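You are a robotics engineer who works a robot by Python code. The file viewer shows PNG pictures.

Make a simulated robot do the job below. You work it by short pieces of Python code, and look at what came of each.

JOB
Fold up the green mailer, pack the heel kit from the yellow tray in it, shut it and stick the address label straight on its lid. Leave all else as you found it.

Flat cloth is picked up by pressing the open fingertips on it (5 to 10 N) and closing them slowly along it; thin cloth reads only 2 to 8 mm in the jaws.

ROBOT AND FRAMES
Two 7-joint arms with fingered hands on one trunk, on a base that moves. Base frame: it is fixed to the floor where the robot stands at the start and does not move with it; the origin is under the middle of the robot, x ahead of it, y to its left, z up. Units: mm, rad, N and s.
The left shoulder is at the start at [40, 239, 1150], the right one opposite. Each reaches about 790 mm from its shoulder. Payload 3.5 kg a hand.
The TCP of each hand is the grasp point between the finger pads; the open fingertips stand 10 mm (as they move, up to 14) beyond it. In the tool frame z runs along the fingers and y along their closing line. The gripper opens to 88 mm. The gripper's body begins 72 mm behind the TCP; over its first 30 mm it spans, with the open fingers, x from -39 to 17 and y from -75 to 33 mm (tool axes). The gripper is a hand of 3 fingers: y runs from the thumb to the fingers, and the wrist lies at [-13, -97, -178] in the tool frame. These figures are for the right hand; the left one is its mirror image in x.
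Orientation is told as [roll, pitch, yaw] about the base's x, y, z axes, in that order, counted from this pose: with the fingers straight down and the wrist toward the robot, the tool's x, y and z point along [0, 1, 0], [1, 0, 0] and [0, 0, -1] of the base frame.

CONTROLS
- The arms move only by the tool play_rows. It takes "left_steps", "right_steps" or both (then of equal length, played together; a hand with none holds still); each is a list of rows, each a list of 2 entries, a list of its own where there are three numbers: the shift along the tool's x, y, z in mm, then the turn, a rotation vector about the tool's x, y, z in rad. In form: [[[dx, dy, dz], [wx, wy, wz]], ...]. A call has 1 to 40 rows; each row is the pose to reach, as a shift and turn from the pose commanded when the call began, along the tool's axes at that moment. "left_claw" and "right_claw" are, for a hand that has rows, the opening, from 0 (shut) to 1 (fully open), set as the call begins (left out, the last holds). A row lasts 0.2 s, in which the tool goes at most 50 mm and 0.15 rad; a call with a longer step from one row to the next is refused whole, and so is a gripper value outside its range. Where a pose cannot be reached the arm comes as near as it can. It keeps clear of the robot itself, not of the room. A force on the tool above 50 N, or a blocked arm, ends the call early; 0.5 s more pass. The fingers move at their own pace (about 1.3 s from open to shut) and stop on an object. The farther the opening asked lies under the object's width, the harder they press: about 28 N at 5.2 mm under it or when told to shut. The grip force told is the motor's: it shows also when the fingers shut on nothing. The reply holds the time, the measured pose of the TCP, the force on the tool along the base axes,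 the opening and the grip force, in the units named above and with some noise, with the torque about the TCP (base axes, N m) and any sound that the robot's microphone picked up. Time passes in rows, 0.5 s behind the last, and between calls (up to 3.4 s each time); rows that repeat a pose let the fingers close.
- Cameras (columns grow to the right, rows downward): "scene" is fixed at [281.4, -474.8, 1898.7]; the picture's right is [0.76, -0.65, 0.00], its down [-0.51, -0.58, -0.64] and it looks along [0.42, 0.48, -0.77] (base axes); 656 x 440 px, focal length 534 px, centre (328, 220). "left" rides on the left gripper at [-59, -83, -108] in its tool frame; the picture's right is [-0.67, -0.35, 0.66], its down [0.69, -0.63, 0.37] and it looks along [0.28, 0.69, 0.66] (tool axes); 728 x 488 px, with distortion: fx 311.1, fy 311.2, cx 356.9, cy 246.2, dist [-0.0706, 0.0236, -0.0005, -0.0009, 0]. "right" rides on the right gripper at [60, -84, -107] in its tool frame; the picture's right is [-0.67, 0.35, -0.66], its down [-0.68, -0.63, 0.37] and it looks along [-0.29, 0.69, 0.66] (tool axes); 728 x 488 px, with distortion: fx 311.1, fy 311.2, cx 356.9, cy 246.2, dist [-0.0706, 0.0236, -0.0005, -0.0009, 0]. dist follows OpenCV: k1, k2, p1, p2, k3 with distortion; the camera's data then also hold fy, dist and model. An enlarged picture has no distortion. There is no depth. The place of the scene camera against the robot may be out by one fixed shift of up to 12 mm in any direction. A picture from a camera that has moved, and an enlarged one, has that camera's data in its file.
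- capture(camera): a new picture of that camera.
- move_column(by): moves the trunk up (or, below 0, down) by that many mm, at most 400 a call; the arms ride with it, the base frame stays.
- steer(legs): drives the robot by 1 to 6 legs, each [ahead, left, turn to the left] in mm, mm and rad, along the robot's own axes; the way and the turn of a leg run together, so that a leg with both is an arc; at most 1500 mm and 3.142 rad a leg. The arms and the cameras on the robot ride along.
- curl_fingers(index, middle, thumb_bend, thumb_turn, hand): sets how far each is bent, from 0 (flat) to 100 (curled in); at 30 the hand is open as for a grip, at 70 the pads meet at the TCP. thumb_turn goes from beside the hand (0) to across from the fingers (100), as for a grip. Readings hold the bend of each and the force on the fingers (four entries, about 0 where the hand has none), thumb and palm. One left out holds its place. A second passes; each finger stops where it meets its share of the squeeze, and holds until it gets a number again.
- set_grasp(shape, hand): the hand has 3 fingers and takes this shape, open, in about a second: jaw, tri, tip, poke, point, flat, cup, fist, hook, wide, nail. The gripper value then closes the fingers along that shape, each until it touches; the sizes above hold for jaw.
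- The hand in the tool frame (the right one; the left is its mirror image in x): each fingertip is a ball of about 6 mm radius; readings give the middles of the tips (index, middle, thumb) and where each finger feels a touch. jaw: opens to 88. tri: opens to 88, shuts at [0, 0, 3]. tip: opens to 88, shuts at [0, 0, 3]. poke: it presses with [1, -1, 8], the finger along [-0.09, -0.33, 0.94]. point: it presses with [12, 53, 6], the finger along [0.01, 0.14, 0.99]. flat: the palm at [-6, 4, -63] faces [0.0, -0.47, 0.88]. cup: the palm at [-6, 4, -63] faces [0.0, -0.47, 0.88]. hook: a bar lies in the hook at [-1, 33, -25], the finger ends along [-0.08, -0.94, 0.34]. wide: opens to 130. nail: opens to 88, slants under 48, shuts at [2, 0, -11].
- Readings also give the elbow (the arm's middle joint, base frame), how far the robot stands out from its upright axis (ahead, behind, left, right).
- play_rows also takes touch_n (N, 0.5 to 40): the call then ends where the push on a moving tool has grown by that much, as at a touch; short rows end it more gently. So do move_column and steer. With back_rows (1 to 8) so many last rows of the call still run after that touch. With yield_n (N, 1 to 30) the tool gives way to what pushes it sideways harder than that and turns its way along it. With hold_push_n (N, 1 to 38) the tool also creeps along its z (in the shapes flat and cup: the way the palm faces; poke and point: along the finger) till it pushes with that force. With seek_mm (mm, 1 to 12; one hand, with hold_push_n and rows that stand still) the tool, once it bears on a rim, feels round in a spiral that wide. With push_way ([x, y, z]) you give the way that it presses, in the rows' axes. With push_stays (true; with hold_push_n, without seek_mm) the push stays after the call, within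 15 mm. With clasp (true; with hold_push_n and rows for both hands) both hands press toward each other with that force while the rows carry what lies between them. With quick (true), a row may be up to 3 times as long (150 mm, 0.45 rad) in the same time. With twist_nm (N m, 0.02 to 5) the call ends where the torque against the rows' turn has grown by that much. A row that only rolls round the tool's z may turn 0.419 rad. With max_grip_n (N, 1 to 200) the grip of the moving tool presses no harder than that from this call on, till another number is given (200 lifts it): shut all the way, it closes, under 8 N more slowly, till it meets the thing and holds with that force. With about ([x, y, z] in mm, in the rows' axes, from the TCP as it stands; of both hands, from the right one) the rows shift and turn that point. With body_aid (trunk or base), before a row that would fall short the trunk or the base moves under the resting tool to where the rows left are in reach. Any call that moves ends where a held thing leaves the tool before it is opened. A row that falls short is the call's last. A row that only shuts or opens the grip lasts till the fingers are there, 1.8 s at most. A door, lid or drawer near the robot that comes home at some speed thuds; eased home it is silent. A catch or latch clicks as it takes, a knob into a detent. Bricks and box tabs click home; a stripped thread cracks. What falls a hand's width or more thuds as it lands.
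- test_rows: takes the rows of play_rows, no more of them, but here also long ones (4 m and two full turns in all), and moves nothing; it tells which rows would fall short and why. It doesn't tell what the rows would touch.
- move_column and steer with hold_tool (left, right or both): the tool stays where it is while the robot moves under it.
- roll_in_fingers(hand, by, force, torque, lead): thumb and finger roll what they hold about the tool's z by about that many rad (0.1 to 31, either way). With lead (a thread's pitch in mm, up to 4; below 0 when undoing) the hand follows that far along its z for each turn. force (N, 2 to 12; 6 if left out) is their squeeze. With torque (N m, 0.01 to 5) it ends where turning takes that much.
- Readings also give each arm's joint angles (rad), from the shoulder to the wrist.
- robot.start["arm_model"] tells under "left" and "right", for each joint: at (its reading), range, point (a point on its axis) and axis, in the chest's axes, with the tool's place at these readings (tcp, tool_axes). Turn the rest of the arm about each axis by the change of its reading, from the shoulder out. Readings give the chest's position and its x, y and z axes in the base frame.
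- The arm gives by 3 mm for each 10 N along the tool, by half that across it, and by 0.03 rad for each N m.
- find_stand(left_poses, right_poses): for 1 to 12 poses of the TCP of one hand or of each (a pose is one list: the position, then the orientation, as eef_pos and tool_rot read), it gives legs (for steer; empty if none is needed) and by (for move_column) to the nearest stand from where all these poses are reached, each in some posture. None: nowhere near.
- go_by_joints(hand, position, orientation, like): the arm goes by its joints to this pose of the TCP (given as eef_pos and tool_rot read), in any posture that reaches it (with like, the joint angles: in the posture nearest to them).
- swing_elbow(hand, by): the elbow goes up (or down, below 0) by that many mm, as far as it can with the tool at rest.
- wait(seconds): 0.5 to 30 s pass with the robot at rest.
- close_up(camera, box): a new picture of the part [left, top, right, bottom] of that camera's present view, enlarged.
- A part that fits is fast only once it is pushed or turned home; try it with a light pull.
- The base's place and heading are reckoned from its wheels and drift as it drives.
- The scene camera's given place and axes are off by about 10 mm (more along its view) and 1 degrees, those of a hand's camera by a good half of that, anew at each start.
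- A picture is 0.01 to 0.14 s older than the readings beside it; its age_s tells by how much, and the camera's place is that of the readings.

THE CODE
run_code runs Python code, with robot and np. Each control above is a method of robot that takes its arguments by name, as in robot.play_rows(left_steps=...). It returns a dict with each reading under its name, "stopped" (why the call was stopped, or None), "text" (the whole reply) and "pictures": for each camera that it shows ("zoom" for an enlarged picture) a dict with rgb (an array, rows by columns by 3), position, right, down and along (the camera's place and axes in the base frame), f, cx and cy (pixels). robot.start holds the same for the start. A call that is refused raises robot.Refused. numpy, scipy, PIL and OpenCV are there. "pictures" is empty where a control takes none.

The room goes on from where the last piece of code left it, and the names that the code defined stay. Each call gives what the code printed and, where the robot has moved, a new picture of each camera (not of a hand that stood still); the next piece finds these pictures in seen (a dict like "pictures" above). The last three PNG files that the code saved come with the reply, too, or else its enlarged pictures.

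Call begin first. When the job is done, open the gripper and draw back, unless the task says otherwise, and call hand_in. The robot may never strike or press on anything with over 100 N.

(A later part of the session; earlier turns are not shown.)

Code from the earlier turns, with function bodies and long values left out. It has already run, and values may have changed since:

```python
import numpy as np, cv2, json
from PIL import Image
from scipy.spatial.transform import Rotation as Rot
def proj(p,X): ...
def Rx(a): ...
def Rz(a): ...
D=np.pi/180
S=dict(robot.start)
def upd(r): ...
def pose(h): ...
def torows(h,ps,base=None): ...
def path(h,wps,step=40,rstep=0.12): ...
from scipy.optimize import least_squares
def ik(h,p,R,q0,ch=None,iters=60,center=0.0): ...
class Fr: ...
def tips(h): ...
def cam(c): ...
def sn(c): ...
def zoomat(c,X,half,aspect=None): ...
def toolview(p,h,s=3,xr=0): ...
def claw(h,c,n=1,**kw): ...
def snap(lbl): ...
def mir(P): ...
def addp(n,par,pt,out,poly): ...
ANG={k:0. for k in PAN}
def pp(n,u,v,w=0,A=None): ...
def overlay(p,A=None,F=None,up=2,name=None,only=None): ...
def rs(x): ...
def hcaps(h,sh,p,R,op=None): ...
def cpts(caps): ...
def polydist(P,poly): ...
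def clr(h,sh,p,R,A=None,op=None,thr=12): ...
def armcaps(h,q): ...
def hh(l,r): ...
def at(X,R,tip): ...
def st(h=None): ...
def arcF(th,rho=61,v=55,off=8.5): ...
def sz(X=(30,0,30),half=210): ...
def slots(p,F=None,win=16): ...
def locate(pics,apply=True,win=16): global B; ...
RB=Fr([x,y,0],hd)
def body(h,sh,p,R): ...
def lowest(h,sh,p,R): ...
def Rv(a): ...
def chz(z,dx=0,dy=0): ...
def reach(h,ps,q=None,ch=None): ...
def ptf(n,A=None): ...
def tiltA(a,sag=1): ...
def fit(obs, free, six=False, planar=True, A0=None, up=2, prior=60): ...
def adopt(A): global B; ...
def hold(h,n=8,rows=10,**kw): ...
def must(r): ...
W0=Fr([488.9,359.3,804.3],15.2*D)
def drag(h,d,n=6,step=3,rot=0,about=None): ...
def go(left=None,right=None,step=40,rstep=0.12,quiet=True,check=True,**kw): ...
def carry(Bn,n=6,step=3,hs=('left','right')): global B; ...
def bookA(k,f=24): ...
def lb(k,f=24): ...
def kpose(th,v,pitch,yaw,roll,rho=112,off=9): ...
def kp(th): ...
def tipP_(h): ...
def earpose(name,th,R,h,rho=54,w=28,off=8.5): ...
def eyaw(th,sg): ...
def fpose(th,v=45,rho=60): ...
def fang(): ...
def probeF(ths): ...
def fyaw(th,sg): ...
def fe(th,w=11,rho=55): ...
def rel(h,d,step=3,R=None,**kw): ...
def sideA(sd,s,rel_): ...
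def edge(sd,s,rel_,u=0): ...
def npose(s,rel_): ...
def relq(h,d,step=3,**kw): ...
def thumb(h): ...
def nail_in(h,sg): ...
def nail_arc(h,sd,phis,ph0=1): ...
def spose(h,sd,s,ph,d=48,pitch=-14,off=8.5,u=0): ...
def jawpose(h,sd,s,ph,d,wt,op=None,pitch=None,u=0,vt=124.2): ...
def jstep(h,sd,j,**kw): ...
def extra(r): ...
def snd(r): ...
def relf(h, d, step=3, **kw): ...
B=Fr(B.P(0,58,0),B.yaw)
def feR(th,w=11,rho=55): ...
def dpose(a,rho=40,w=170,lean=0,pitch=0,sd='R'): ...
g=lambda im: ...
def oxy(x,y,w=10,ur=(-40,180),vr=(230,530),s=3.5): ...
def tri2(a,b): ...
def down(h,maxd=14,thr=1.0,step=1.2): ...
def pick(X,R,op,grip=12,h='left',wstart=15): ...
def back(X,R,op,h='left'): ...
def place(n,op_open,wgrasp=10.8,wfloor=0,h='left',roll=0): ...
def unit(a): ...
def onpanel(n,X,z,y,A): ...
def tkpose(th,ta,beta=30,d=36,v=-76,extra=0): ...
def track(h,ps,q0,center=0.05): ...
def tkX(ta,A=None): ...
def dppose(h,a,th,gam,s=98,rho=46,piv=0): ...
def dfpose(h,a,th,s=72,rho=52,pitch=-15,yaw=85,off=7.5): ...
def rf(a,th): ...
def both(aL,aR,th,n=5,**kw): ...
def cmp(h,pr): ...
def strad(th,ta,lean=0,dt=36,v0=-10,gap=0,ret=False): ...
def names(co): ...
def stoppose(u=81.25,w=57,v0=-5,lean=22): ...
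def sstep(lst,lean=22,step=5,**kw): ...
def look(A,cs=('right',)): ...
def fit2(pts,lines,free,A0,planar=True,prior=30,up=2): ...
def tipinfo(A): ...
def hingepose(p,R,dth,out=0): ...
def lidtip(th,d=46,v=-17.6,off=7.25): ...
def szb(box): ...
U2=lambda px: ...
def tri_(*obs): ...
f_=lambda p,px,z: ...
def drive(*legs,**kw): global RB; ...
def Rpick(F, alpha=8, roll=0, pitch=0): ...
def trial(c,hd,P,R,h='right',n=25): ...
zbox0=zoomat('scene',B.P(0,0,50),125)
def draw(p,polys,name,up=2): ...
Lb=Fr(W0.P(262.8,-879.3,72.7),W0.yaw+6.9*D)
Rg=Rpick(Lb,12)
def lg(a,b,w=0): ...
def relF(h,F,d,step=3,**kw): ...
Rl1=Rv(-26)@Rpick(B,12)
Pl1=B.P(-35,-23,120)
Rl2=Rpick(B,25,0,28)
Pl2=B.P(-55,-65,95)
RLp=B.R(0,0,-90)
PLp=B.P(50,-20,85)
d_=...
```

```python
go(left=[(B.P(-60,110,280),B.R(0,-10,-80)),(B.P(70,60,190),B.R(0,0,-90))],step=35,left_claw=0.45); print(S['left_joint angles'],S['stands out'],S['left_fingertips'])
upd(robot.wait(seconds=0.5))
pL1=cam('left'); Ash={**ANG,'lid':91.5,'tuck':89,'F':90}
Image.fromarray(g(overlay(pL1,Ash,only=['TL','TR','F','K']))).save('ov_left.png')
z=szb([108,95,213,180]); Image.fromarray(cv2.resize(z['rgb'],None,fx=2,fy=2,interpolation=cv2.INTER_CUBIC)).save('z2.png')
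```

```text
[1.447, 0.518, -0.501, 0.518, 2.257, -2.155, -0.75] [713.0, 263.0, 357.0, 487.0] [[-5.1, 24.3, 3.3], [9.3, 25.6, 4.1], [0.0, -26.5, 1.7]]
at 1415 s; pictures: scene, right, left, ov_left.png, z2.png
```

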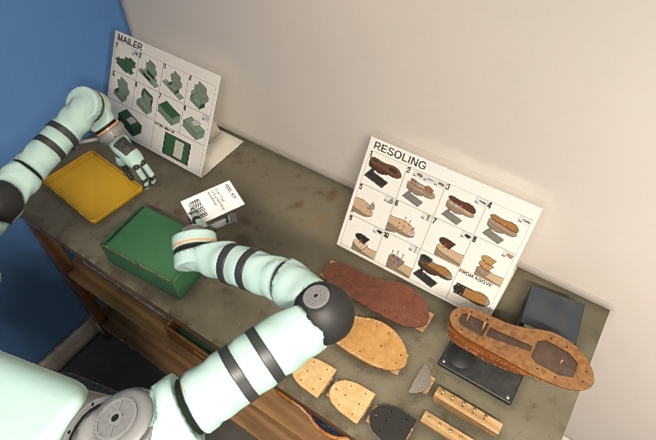

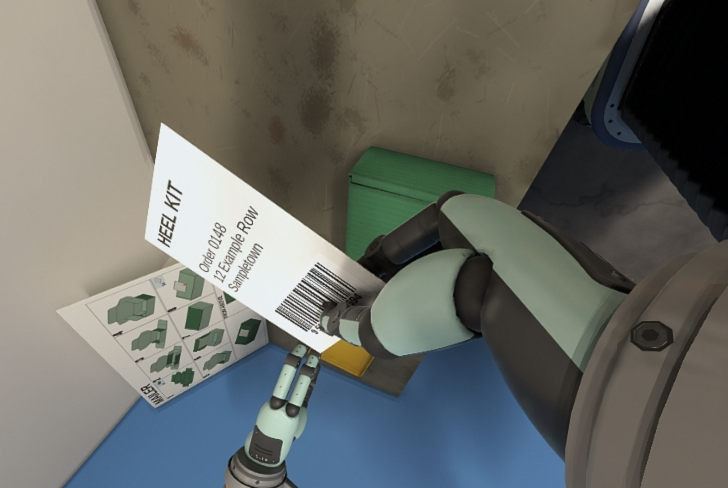

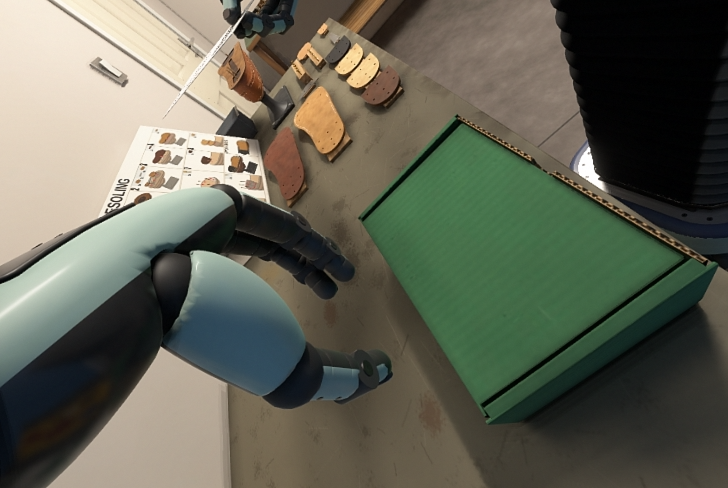

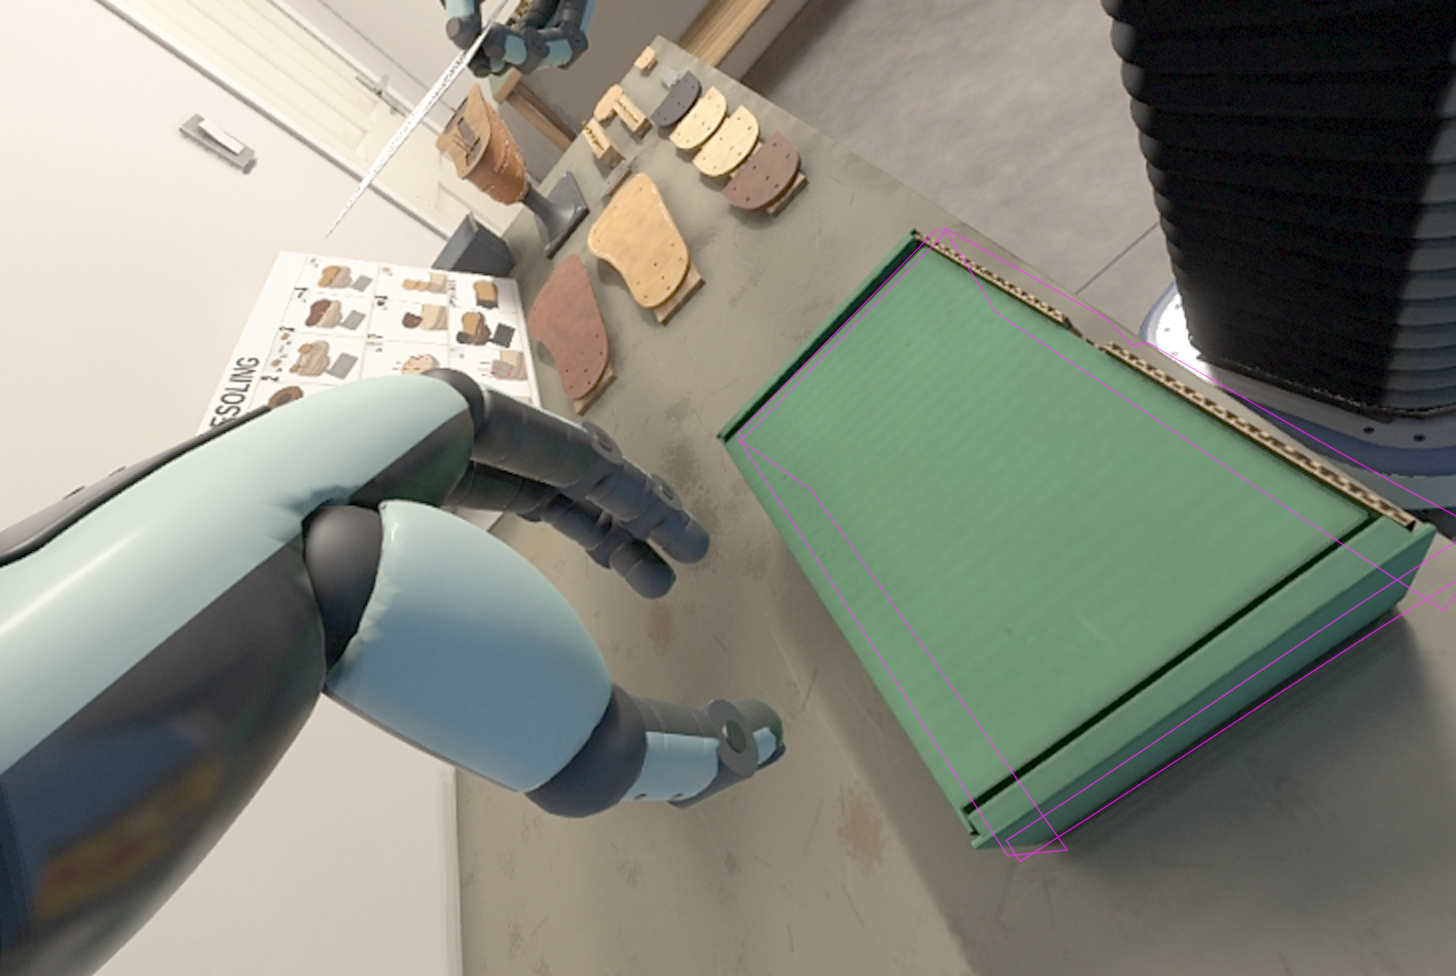

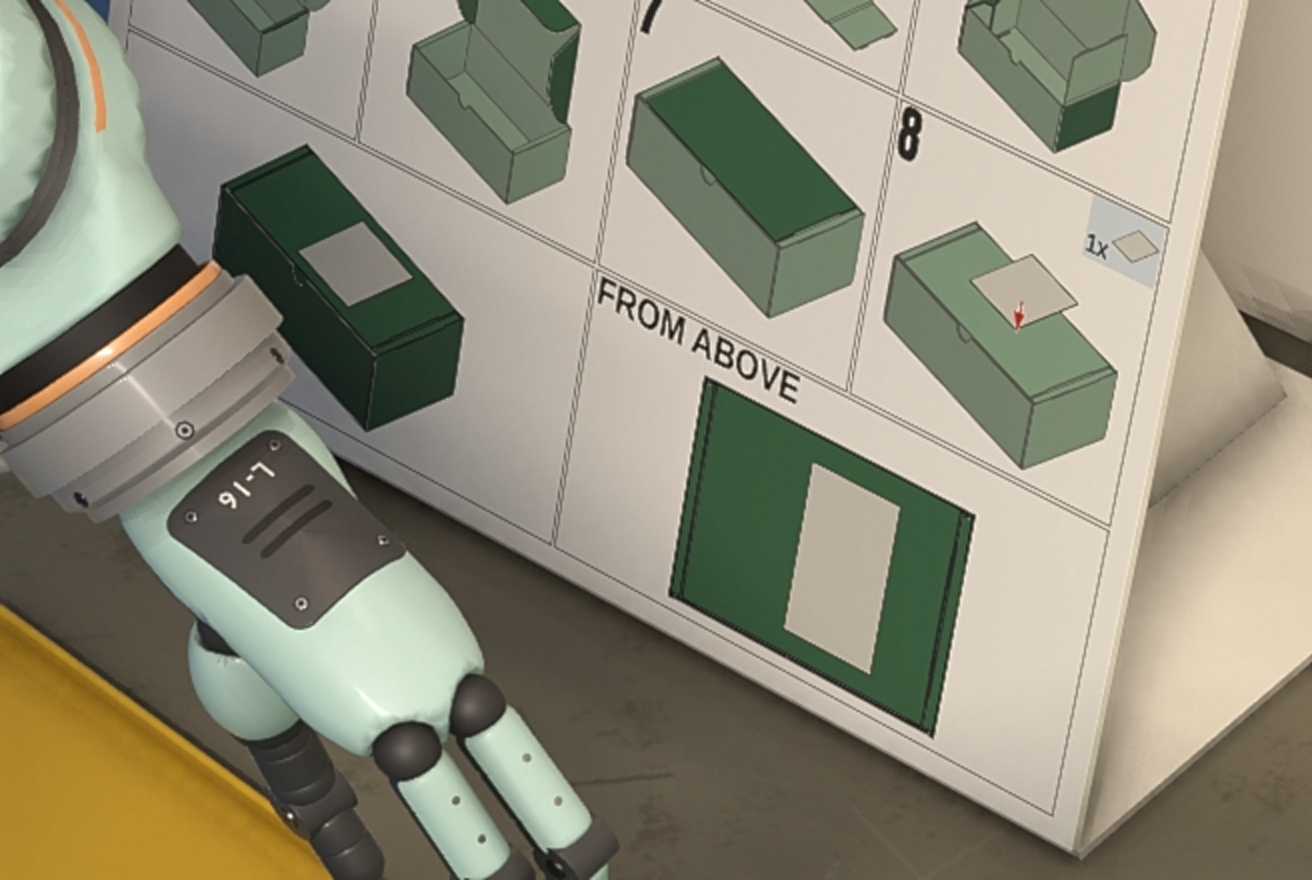

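```python
Hc=cv2.getPerspectiveTransform(np.float32([(705,377),(975,516),(933,737),(669,595)]),np.float32([(75.5,116.75),(75.5,-116.75),(-75.5,-116.75),(-75.5,116.75)]))
q_=cv2.perspectiveTransform(np.float32([[(813,463),(900,507),(869,674),(784,628)]]),Hc)[0]; print(q_.round(1),q_.mean(0))
def fitbox(obs,F0=None,six=False):
    F0=F0 or B
    def mk(x): return Fr(F0.P(x[0],x[1],x[3] if six else 0),F0.yaw+x[2]*D)
    def f(x): 
        F=mk(x); return np.concatenate([proj(p,F.P(*X))[0]-U2(px) for p,X,px in obs]+[x/100])
    s=least_squares(f,np.zeros(4 if six else 3)); print(s.x.round(2),s.fun[:2*len(obs)].round(1)); return mk(s.x)
C4={'BR':(75.5,-116.75,73.5),'FR':(-75.5,-116.75,73.5),'BL':(75.5,116.75,73.5),'FL':(-75.5,116.75,73.5)}
ob=[(pL1,C4['BR'],(717,437)),(pL1,C4['FR'],(912,231)),(pL1,C4['BL'],(973,847)),(pL1,C4['FL'],(1436,531))]
F1=fitbox(ob); F2=fitbox(ob,six=True)
# scene reference (its own frame)
obS=[(zbox0,C4['BR'],(1146,371)),(zbox0,C4['FR'],(779,783)),(zbox0,C4['BL'],(489,54)),(zbox0,C4['FL'],(99,419))]
BS=fitbox(obS)
```

```text
[[ 56.6  17.6]
 [ 57.3 -57.3]
 [-57.4 -57.1]
 [-57.   17.7]] [ -0.1 -19.8]
[  8.  -11.1   0.6] [-1.3 -0.3  0.4 -1.6 -0.2  1.4 -0.2 -0.6]
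[  7.8 -11.3   0.6  -1.4] [-0.5 -0.   1.  -0.9  0.6  0.9 -0.8 -0.2]
[-2.3  0.9  1.9] [ 0.4 -0.8 -1.   0.2  0.4 -1.   0.3  1.5]
at 1415 s; pictures: none, as the robot has not moved
```

```python
B=F1
Rl1=Rv(-24)@Rpick(B,12)
wl_=[(B.P(-25,-110,220),Rv(-8)@Rpick(B,22)),(B.P(-36,-23,170),Rl1),(B.P(-36,-23,120),Rl1),(B.P(-50,-50,105),Rv(-10)@Rpick(B,20,0,15)),(B.P(-60,-65,95),Rpick(B,25,0,28))]
pth_=path('right',wl_,25,0.1); print(robot.test_rows(right_steps=torows('right',pth_))['text'])
q=np.array(S['right_joint angles'])
for p,R in pth_:
    q,ep,er=ik('right',p,R,q,center=0.1); print(B.inv(p).round(),np.round(q,1),round(ep),clr('right','shut',p,R,Ash,thr=15))
def zhand():
    p,R=pose('right'); z=zoomat('right',p+R@np.array([45,0,5.]),72); z['tool']=(p,R); return z
zH=zhand(); Image.fromarray(cv2.resize(zH['rgb'],None,fx=2,fy=2,interpolation=cv2.INTER_CUBIC)).save('z1.png'); print(S['right_fingertips'],S['right_finger forces'])
```

```text
every row is in reach
right fingertips at the last pose, as now bent (base frame): [[451.0, 312.0, 894.0], [437.0, 313.0, 893.0], [447.0, 315.0, 902.0]]
[  -2. -150.  254.] [ 1.6  1.1 -1.5  2.1  1.  -0.8 -1.9] 0 {}
[ -10. -136.  243.] [ 1.6  1.1 -1.5  2.1  1.1 -0.7 -2. ] 0 {}
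[ -17. -123.  231.] [ 1.7  1.  -1.6  2.1  1.2 -0.6 -2.1] 0 {}
[ -25. -110.  220.] [ 1.7  1.  -1.7  2.   1.2 -0.4 -2.2] 0 {}
[-27. -93. 210.] [ 1.8  0.9 -1.8  1.9  1.3 -0.3 -2.4] 0 {}
[-29. -75. 200.] [ 1.6  0.9 -1.5  1.9  1.6 -0.5 -2.6] 0 {}
[-32. -58. 190.] [ 1.3  0.7 -1.1  1.8  1.7 -0.8 -2.7] 0 {}
[-34. -40. 180.] [ 1.1  0.6 -0.9  1.7  1.7 -1.1 -2.7] 0 {}
[-36. -23. 170.] [ 1.   0.4 -0.7  1.6  1.7 -1.3 -2.8] 0 {}
[-36. -23. 145.] [ 0.9  0.3 -0.6  1.6  1.6 -1.4 -2.8] 0 {}
[-36. -23. 120.] [ 0.9  0.3 -0.6  1.5  1.6 -1.3 -2.9] 0 {}
[-39. -30. 116.] [ 0.9  0.4 -0.7  1.6  1.6 -1.3 -2.8] 0 {}
[-43. -37. 112.] [ 1.   0.4 -0.9  1.6  1.5 -1.3 -2.7] 0 {'TR': ('palm', 13.1), 'IR': ('palm', 14.1)}
[-47. -43. 109.] [ 1.1  0.5 -1.   1.7  1.5 -1.2 -2.6] 0 {'F': ('m0', 12.8), 'lid': ('m0', 14.6), 'SR': ('palm', 14.6), 'TR': ('palm', 12.5), 'IR': ('palm', 13.9)}
[-50. -50. 105.] [ 1.2  0.6 -1.1  1.7  1.5 -1.2 -2.5] 0 {'F': ('m0', 9.0), 'lid': ('m0', 11.7), 'tuck': ('m0', 12.9), 'SR': ('palm', 13.9), 'TR': ('i0', 12.2), 'IR': ('i0', 13.3)}
[-53. -55. 102.] [ 1.3  0.6 -1.2  1.7  1.4 -1.2 -2.4] 0 {'F': ('m0', 6.3), 'lid': ('m0', 10.0), 'tuck': ('m0', 11.0), 'SR': ('i0', 14.1), 'TR': ('i0', 11.6), 'IR': ('i0', 12.8)}
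[-57. -60.  98.] [ 1.3  0.6 -1.3  1.8  1.4 -1.2 -2.3] 0 {'F': ('m0', 4.4), 'lid': ('m1', 8.7), 'tuck': ('m1', 9.8), 'eFR': ('i0', 14.7), 'SR': ('i0', 13.3), 'TR': ('i0', 10.5), 'IR': ('i0', 11.5)}
[-60. -65.  95.] [ 1.4  0.6 -1.4  1.8  1.4 -1.3 -2.2] 0 {'F': ('m1', 2.5), 'lid': ('m1', 6.0), 'tuck': ('m1', 7.0), 'eFR': ('i0', 13.0), 'SR': ('i0', 11.9), 'TR': ('i0', 8.7), 'IR': ('i0', 9.5), 'dR': ('i0', 14.0)}
[[5.2, 4.6, 2.9], [-8.8, 5.4, 3.4], [0.0, -3.9, 2.0]] [4.7, 2.3, 0.0, 0.1, 7.1, 0.1]
at 1415 s; pictures: scene, z1.png
```

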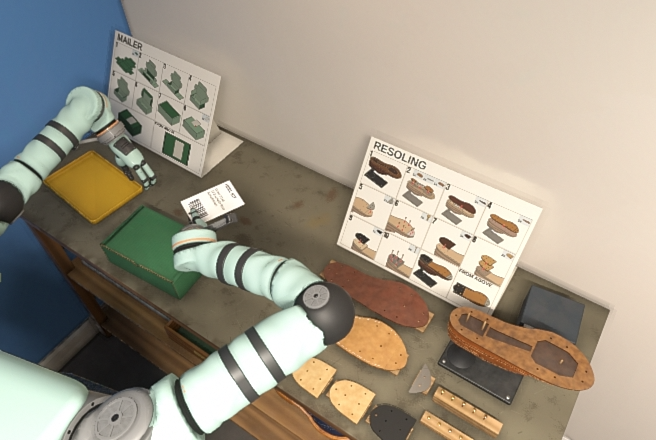

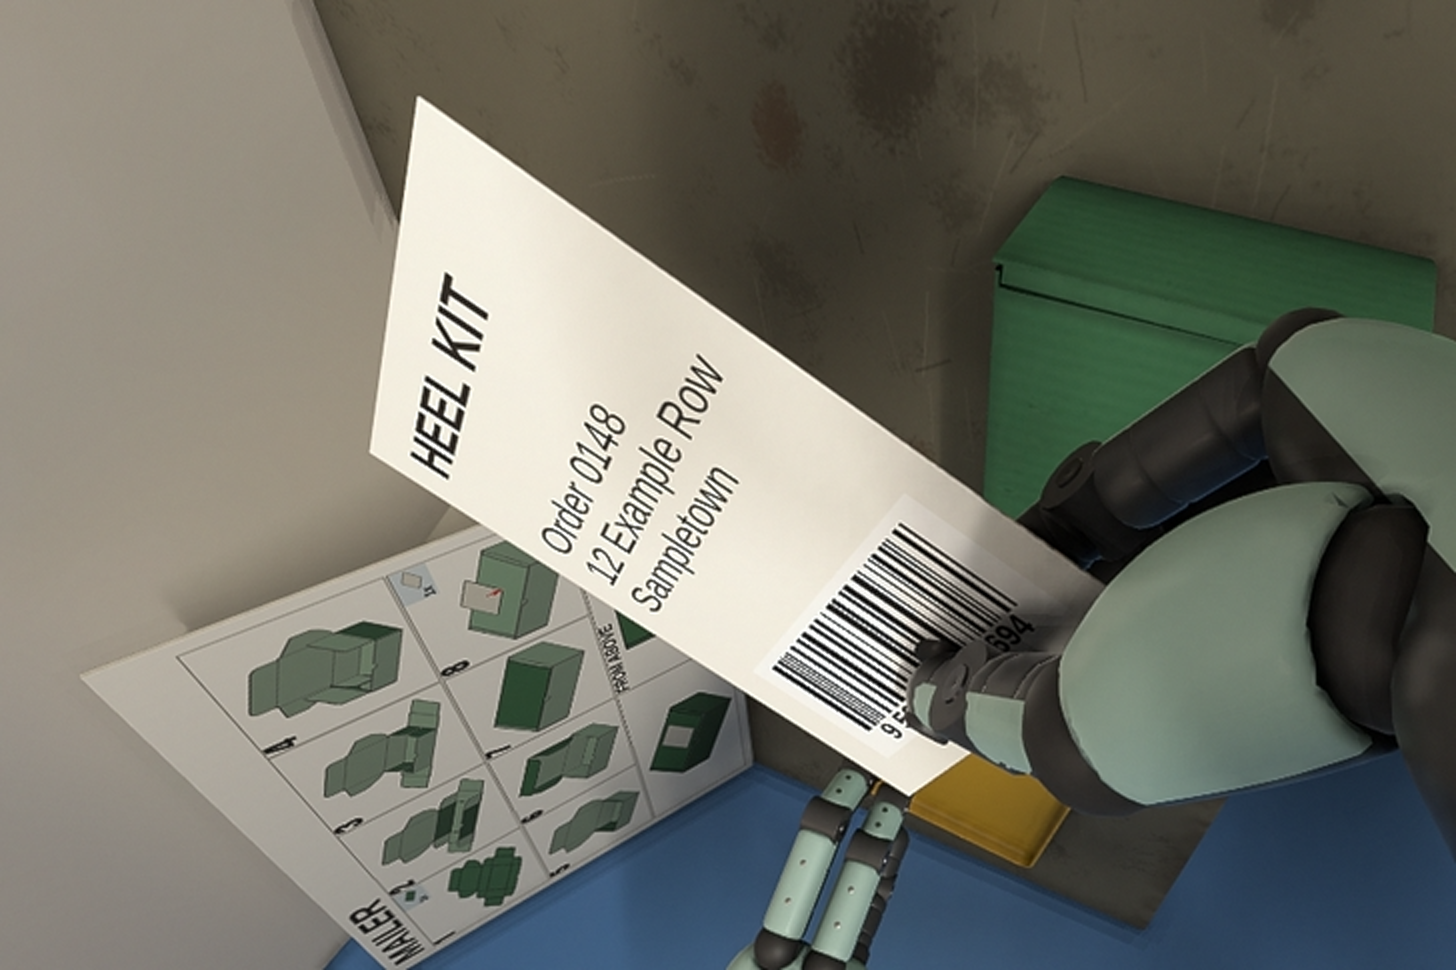

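```python
LW,LH=114.,76.
LC={'FR':(0,0),'BR':(LW,0),'BL':(LW,LH),'FL':(0,LH)}
def fitlabel(pts,lines,T0,pinch=None):
    Ra,ta=T0
    def mk(x): return Rot.from_rotvec(x[3:]*D).as_matrix()@Ra, ta+x[:3]
    def f(x):
        R,t=mk(x); P=lambda ab:t+R@np.array([ab[0],ab[1],0.]); o=[]
        for p,n,px in pts:
            k=311./p['f']*3; o+=list((proj(p,P(LC[n]))[0]-U2(px))*k)
        for p,a,b,px in lines:
            k=311./p['f']*3; X=np.array([P(np.array(LC[a])*(1-s)+np.array(LC[b])*s) for s in np.linspace(0,1,15)]); uv=proj(p,X); q=U2(px)
            i=np.argmin(np.linalg.norm((uv[1:]+uv[:-1])/2-q,axis=1)); d=unit(uv[i+1]-uv[i]); e=q-uv[i]; o.append((d[0]*e[1]-d[1]*e[0])*k)
        if pinch is not None: o.append(R[:,2]@(pinch-t)*1.0)
        return np.r_[o,x/200]
    s=least_squares(f,np.zeros(6)); print('res',s.fun[:-6].round(1)); return mk(s.x)
def labinfo(T,F=None):
    F=F or B; R,t=T; C={k:F.inv(t+R@np.array([a,b,0.])) for k,(a,b) in LC.items()}
    e=C['BL']-C['BR']; l=C['BR']-C['FR']
    print({k:v.round(1).tolist() for k,v in C.items()},'yaw(far edge)',round(np.degrees(np.arctan2(-e[0],e[1])),2),'roll',round(np.degrees(np.arcsin(e[2]/LH)),2),'tilt',round(np.degrees(np.arcsin(-l[2]/LW)),1)); return C
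pH,RH=zH['tool']
Rtl0=Rg.T@Lb.Q; ttl0=Rg.T@(Lb.o-lg(11.5,35))
T_=fitlabel([(zH,'BR',(418,96)),(zH,'BL',(370,452)),(zH,'FL',(911,797))],[(zH,'FR','BR',(1105,587)),(zH,'FR','FL',(970,754))],(RH@Rtl0,pH+RH@ttl0),pinch=pH+RH@np.array([0,0.4,2.5]))
Rtl,ttl=RH.T@T_[0],RH.T@(T_[1]-pH)
print('change in hand',(Rot.from_matrix(Rtl@Rtl0.T).as_rotvec()/D).round(1),(ttl-ttl0).round(1),'pinch in label',(Rtl.T@(np.array([0,0.4,2.5])-ttl)).round(1))
def laypose(tilt,h,u=57,v=-19.9):
    # tool pose that puts the middle of the label's far edge at (u,v), h above the lid
    RL=Rv(-tilt)@B.Q; t=B.P(u,v,73.3+h)-RL@np.array([LW,LH/2,0]); R=RL@Rtl.T
    return t-R@ttl,R
for tilt in (18,20,22,24,26):
    p,R=laypose(tilt,0); print(tilt,B.inv(p).round(1),clr('right','shut',p,R,Ash,thr=15))
```

```text
res [ 0.  -0.1  0.2  0.4 -0.7 -0.7 -0.1  0.6 -0.8]
change in hand [ 4.5  0.1 -1. ] [-1.9  2.5 -0.2] pinch in label [13.3 34.4 -0.8]
18 [-39.3 -26.  104.3] {'F': ('palm', 7.1), 'lid': ('palm', 3.8), 'tuck': ('m0', 10.6), 'eFR': ('palm', 14.6), 'TR': ('palm', 8.0), 'IR': ('palm', 7.8), 'dR': ('palm', 9.4)}
20 [-38.2 -26.  107.7] {'F': ('palm', 11.5), 'lid': ('palm', 7.7), 'TR': ('palm', 10.6), 'IR': ('palm', 10.7), 'dR': ('palm', 12.6)}
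22 [-36.9 -26.  111. ] {'lid': ('palm', 11.5), 'TR': ('palm', 13.5), 'IR': ('palm', 13.7)}
24 [-35.5 -26.  114.2] {}
26 [-34.1 -26.  117.4] {}
at 1415 s; pictures: none, as the robot has not moved
```

```python
go(left=[(B.P(70,75,190),B.R(0,0,-90))],step=20)
go(right=[(B.P(-25,-110,215),Rv(-8)@Rpick(B,22)),laypose(20,60),laypose(20,25)],step=15,rstep=0.06)
upd(robot.wait(seconds=0.5)); print(S['right_joint angles'],S['right_finger forces'])
def Tnow():
    p,R=pose('right'); return R@Rtl,p+R@ttl
def labpoly(T): return [T[1]+T[0]@np.array([*LC[k],0.]) for k in ('FR','BR','BL','FL')]
def boxpolys(F=None):
    F=F or B; return [[F.P(*C4[k]) for k in ('FR','BR','BL','FL')],[F.P(u,v,73.5-(74-u)*0.026) for u,v in ((-57,-57.9),(57,-57.9),(57,18.1),(-57,18.1))]]
labinfo(Tnow())
pR2=cam('right'); pL2=zoomat('left',B.P(0,0,85),125)
draw(pR2,[labpoly(Tnow())]+boxpolys(),'z1.png'); draw(pL2,[labpoly(Tnow())]+boxpolys(),'z2.png')
```

```text
[1.379, 0.627, -1.349, 1.585, 1.908, -0.723, -2.939] [4.0, 2.2, 0.1, 0.0, 6.4, 0.0]
{'FR': [-50.7, -55.9, 136.5], 'BR': [56.4, -56.6, 97.5], 'BL': [56.9, 19.4, 97.4], 'FL': [-50.3, 20.1, 136.3]} yaw(far edge) -0.34 roll -0.1 tilt 20.0
at 1421 s; pictures: scene, right, left, z1.png, z2.png
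```

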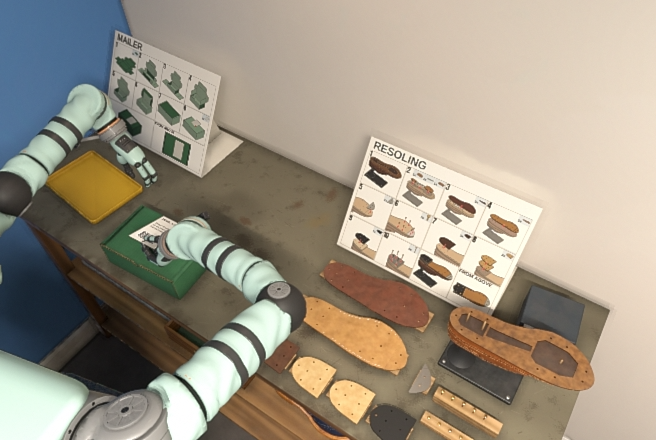

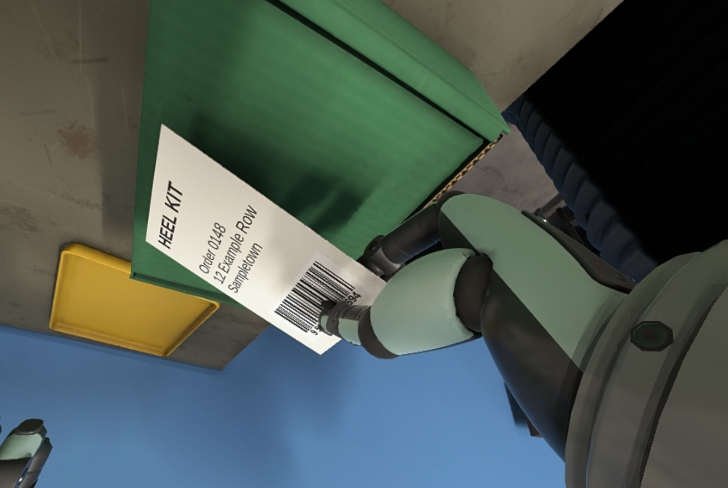

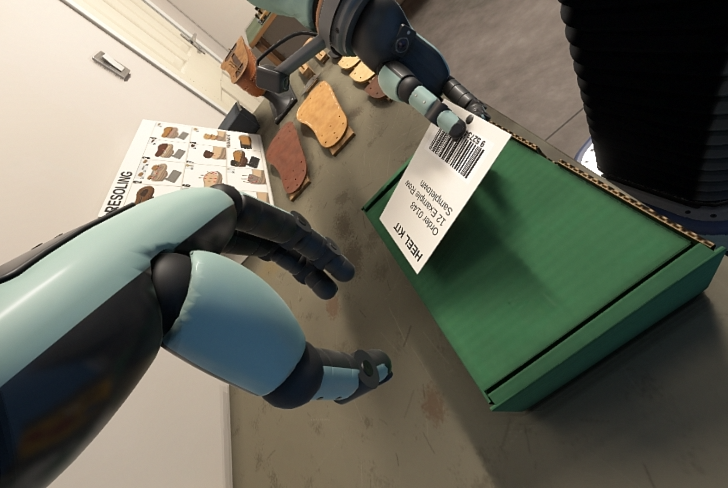

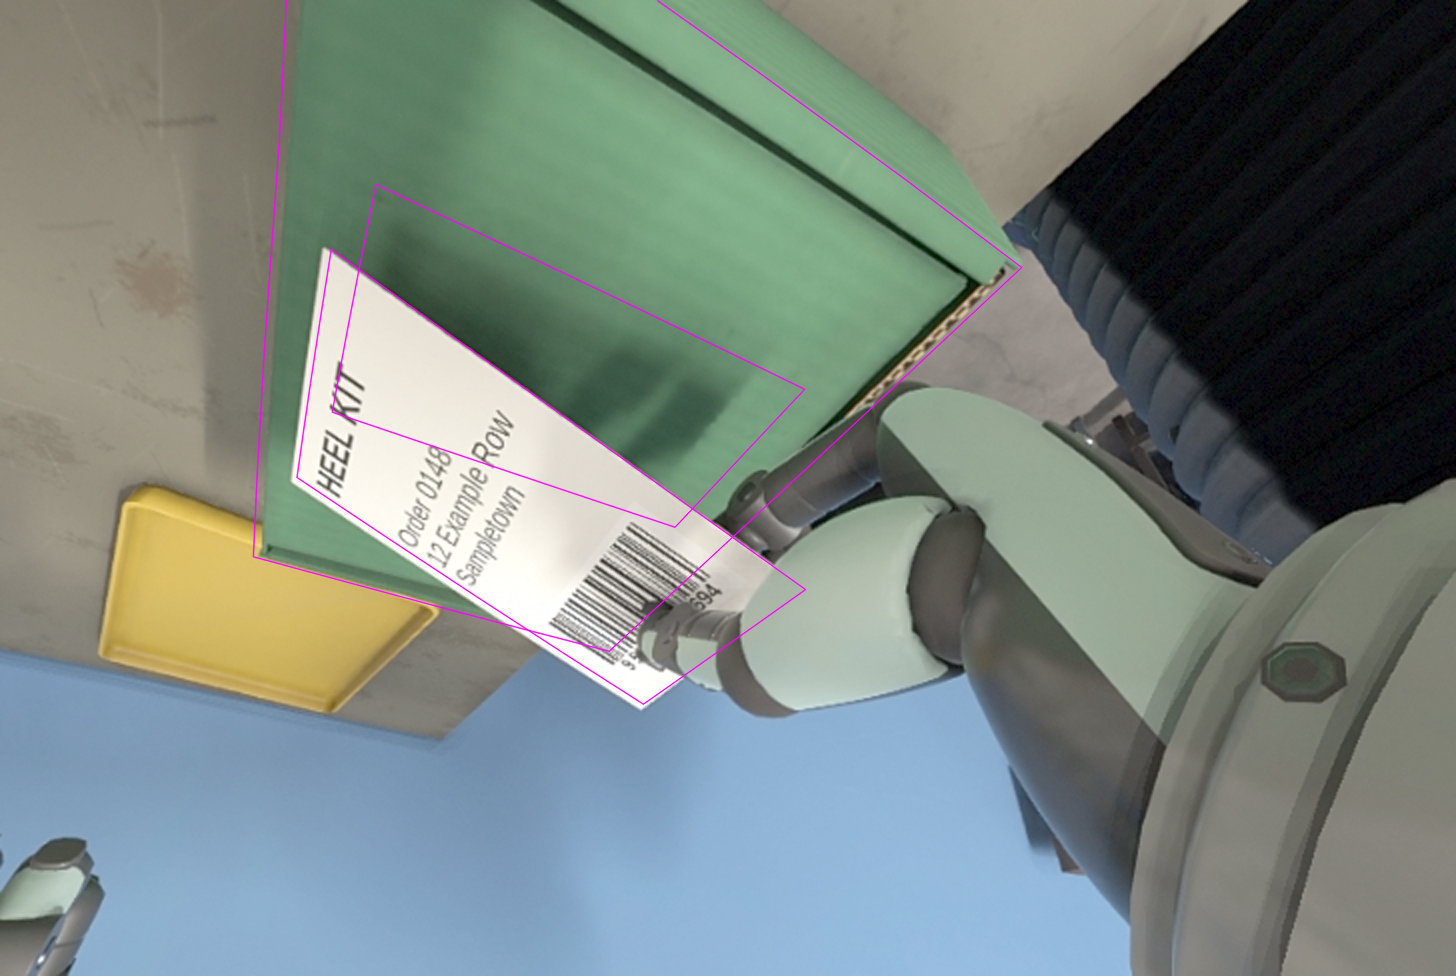

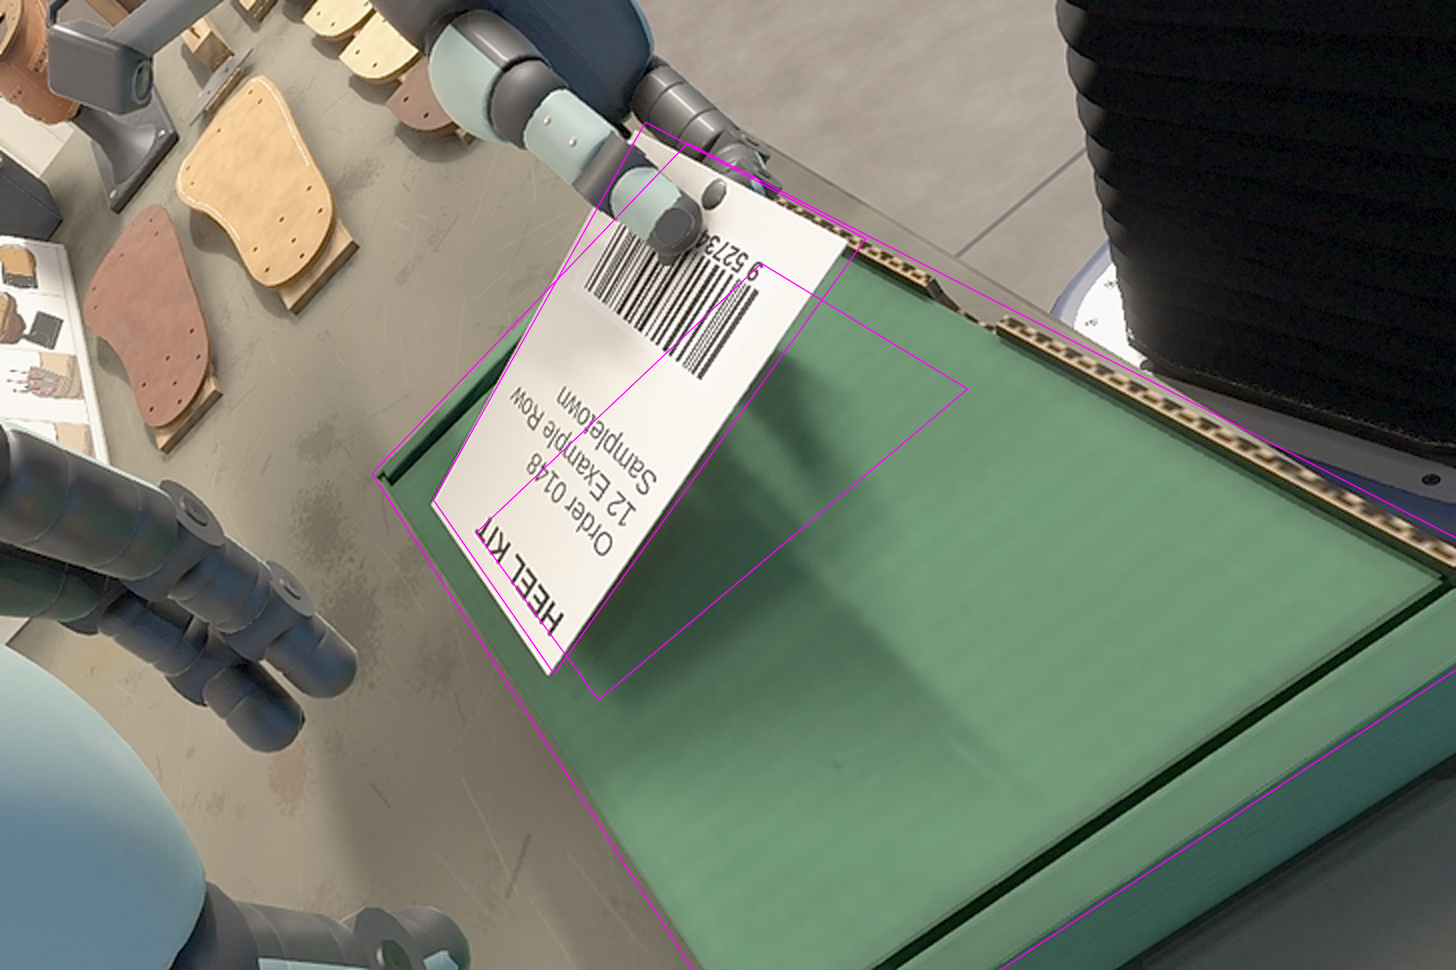

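```python
pH,RH=pose('right')
F3=fitbox(ob+[(pR2,C4['FR'],(1019,265)),(pR2,C4['BL'],(260,556))],six=True)
T_=fitlabel([(pR2,'BR',(324,247)),(pR2,'BL',(290,481)),(pR2,'FL',(641,710)),(pL2,'BR',(431,505)),(pL2,'BL',(549,676)),(pL2,'FL',(848,241))],
 [(pR2,'FR','BR',(775,565)),(pR2,'FR','FL',(685,679)),(pL2,'FR','BR',(592,207)),(pL2,'FR','FL',(775,200))],Tnow(),pinch=pH+RH@np.array([0,0.4,2.5]))
labinfo(T_)
Rn_,tn_=RH.T@T_[0],RH.T@(T_[1]-pH); print('change in hand',(Rot.from_matrix(Rn_@Rtl.T).as_rotvec()/D).round(1),(tn_-ttl).round(1))
Rtl,ttl=Rn_,tn_
p,R=laypose(20,0); print(clr('right','shut',p,R,Ash,thr=15), robot.test_rows(right_steps=torows('right',path('right',[laypose(20,0)],10,0.05)))['text'])
```

```text
[-0.3 -0.   0.1 -1.4] [-0.4  0.1  1.  -0.9  1.3  1.1  0.1 -0.6  0.7 -0.5 -2.  -1. ]
res [-0.7 -2.2 -0.6 -0.3 -2.3 -0.8  1.   0.4 -0.6  0.1  2.6 -6.4  1.9 -5.1  0.7  3.3 -2.5]
{'FR': [-48.8, -57.0, 136.7], 'BR': [57.9, -56.0, 96.7], 'BL': [58.0, 20.0, 98.8], 'FL': [-48.8, 19.0, 138.7]} yaw(far edge) -0.05 roll 1.56 tilt 20.5
change in hand [ 1.3 -0.9  0.8] [ 1.9 -0.8 -0.8]
{'F': ('palm', 11.5), 'lid': ('palm', 8.5), 'tuck': ('palm', 14.7), 'TR': ('palm', 11.4), 'IR': ('palm', 11.5), 'dR': ('palm', 13.6)} every row is in reach
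right fingertips at the last pose, as now bent (base frame): [[457.0, 357.0, 905.0], [444.0, 356.0, 909.0], [455.0, 358.0, 915.0]]
at 1421 s; pictures: scene
```

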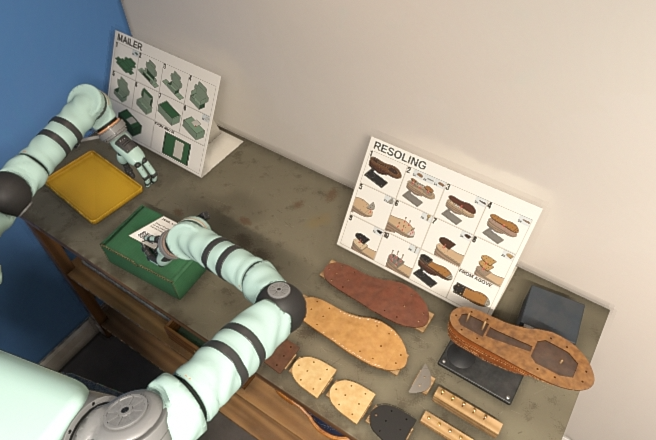

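```python
r=upd(robot.swing_elbow(hand='right',by=-60)); print(S['right_joint angles'],r['stopped'])
go(right=[laypose(20,4)],step=5,rstep=0.03)
lt_=np.array(S['left_fingertips']); 
def presspose(u,w,v0=-20,lean=15):
    t,f=lt_[2],lt_[0]; R=Rv(lean)@B.R(0,0,-90); d=(R@(t-f))@B.Q; R=Rz(np.arctan2(d[0],d[1]))@R
    d=(R@(t-f))@B.Q; R=B.Q@Rx(-np.arctan2(d[2],d[1]))@B.Q.T@R
    return at((u,v0,w),R,(t+f)/2),R
p,R=presspose(51,82); print(B.inv(p+lt_@R.T).round(1))
q,ep,er=ik('left',p,R,S['left_joint angles'],center=0.2); print(q.round(2),ep)
print(hh(hcaps('left','jaw',p,R,0.45)+armcaps('left',q),hcaps('right','shut',*pose('right'))+armcaps('right',S['right_joint angles'])))
go(left=[presspose(55,150,20),presspose(52,105)],step=15)
upd(robot.wait(seconds=0.5)); print(S['left_joint angles'],S['right_finger forces'],B.inv(tips('left')).round(1))
labinfo(Tnow())
pR2=cam('right'); pL2=cam('left')
draw(pR2,[labpoly(Tnow())]+boxpolys(),'z1.png'); draw(pL2,[labpoly(Tnow())]+boxpolys(),'z2.png')
```

```text
[1.154, 0.532, -1.028, 1.578, 1.754, -1.031, -2.838] None
[[ 51.  -45.5  82. ]
 [ 65.2 -45.4  85. ]
 [ 51.    5.5  82. ]]
[ 1.   0.5 -0.4  1.2  1.8 -1.6 -0.8] 1.7053025658242404e-13
('palm', 't0', 48.8)
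[1.028, 0.469, -0.435, 1.206, 1.796, -1.611, -0.726] [4.0, 2.4, 0.1, 0.0, 6.4, 0.0] [[ 53.7 -46.1 103. ]
 [ 67.8 -45.9 106. ]
 [ 53.5   5.  102.9]]
{'FR': [-51.3, -57.2, 117.7], 'BR': [55.9, -56.7, 79.0], 'BL': [55.7, 19.3, 79.4], 'FL': [-51.6, 18.8, 118.0]} yaw(far edge) 0.18 roll 0.28 tilt 19.8
at 1427 s; pictures: scene, right, left, z1.png, z2.png
```

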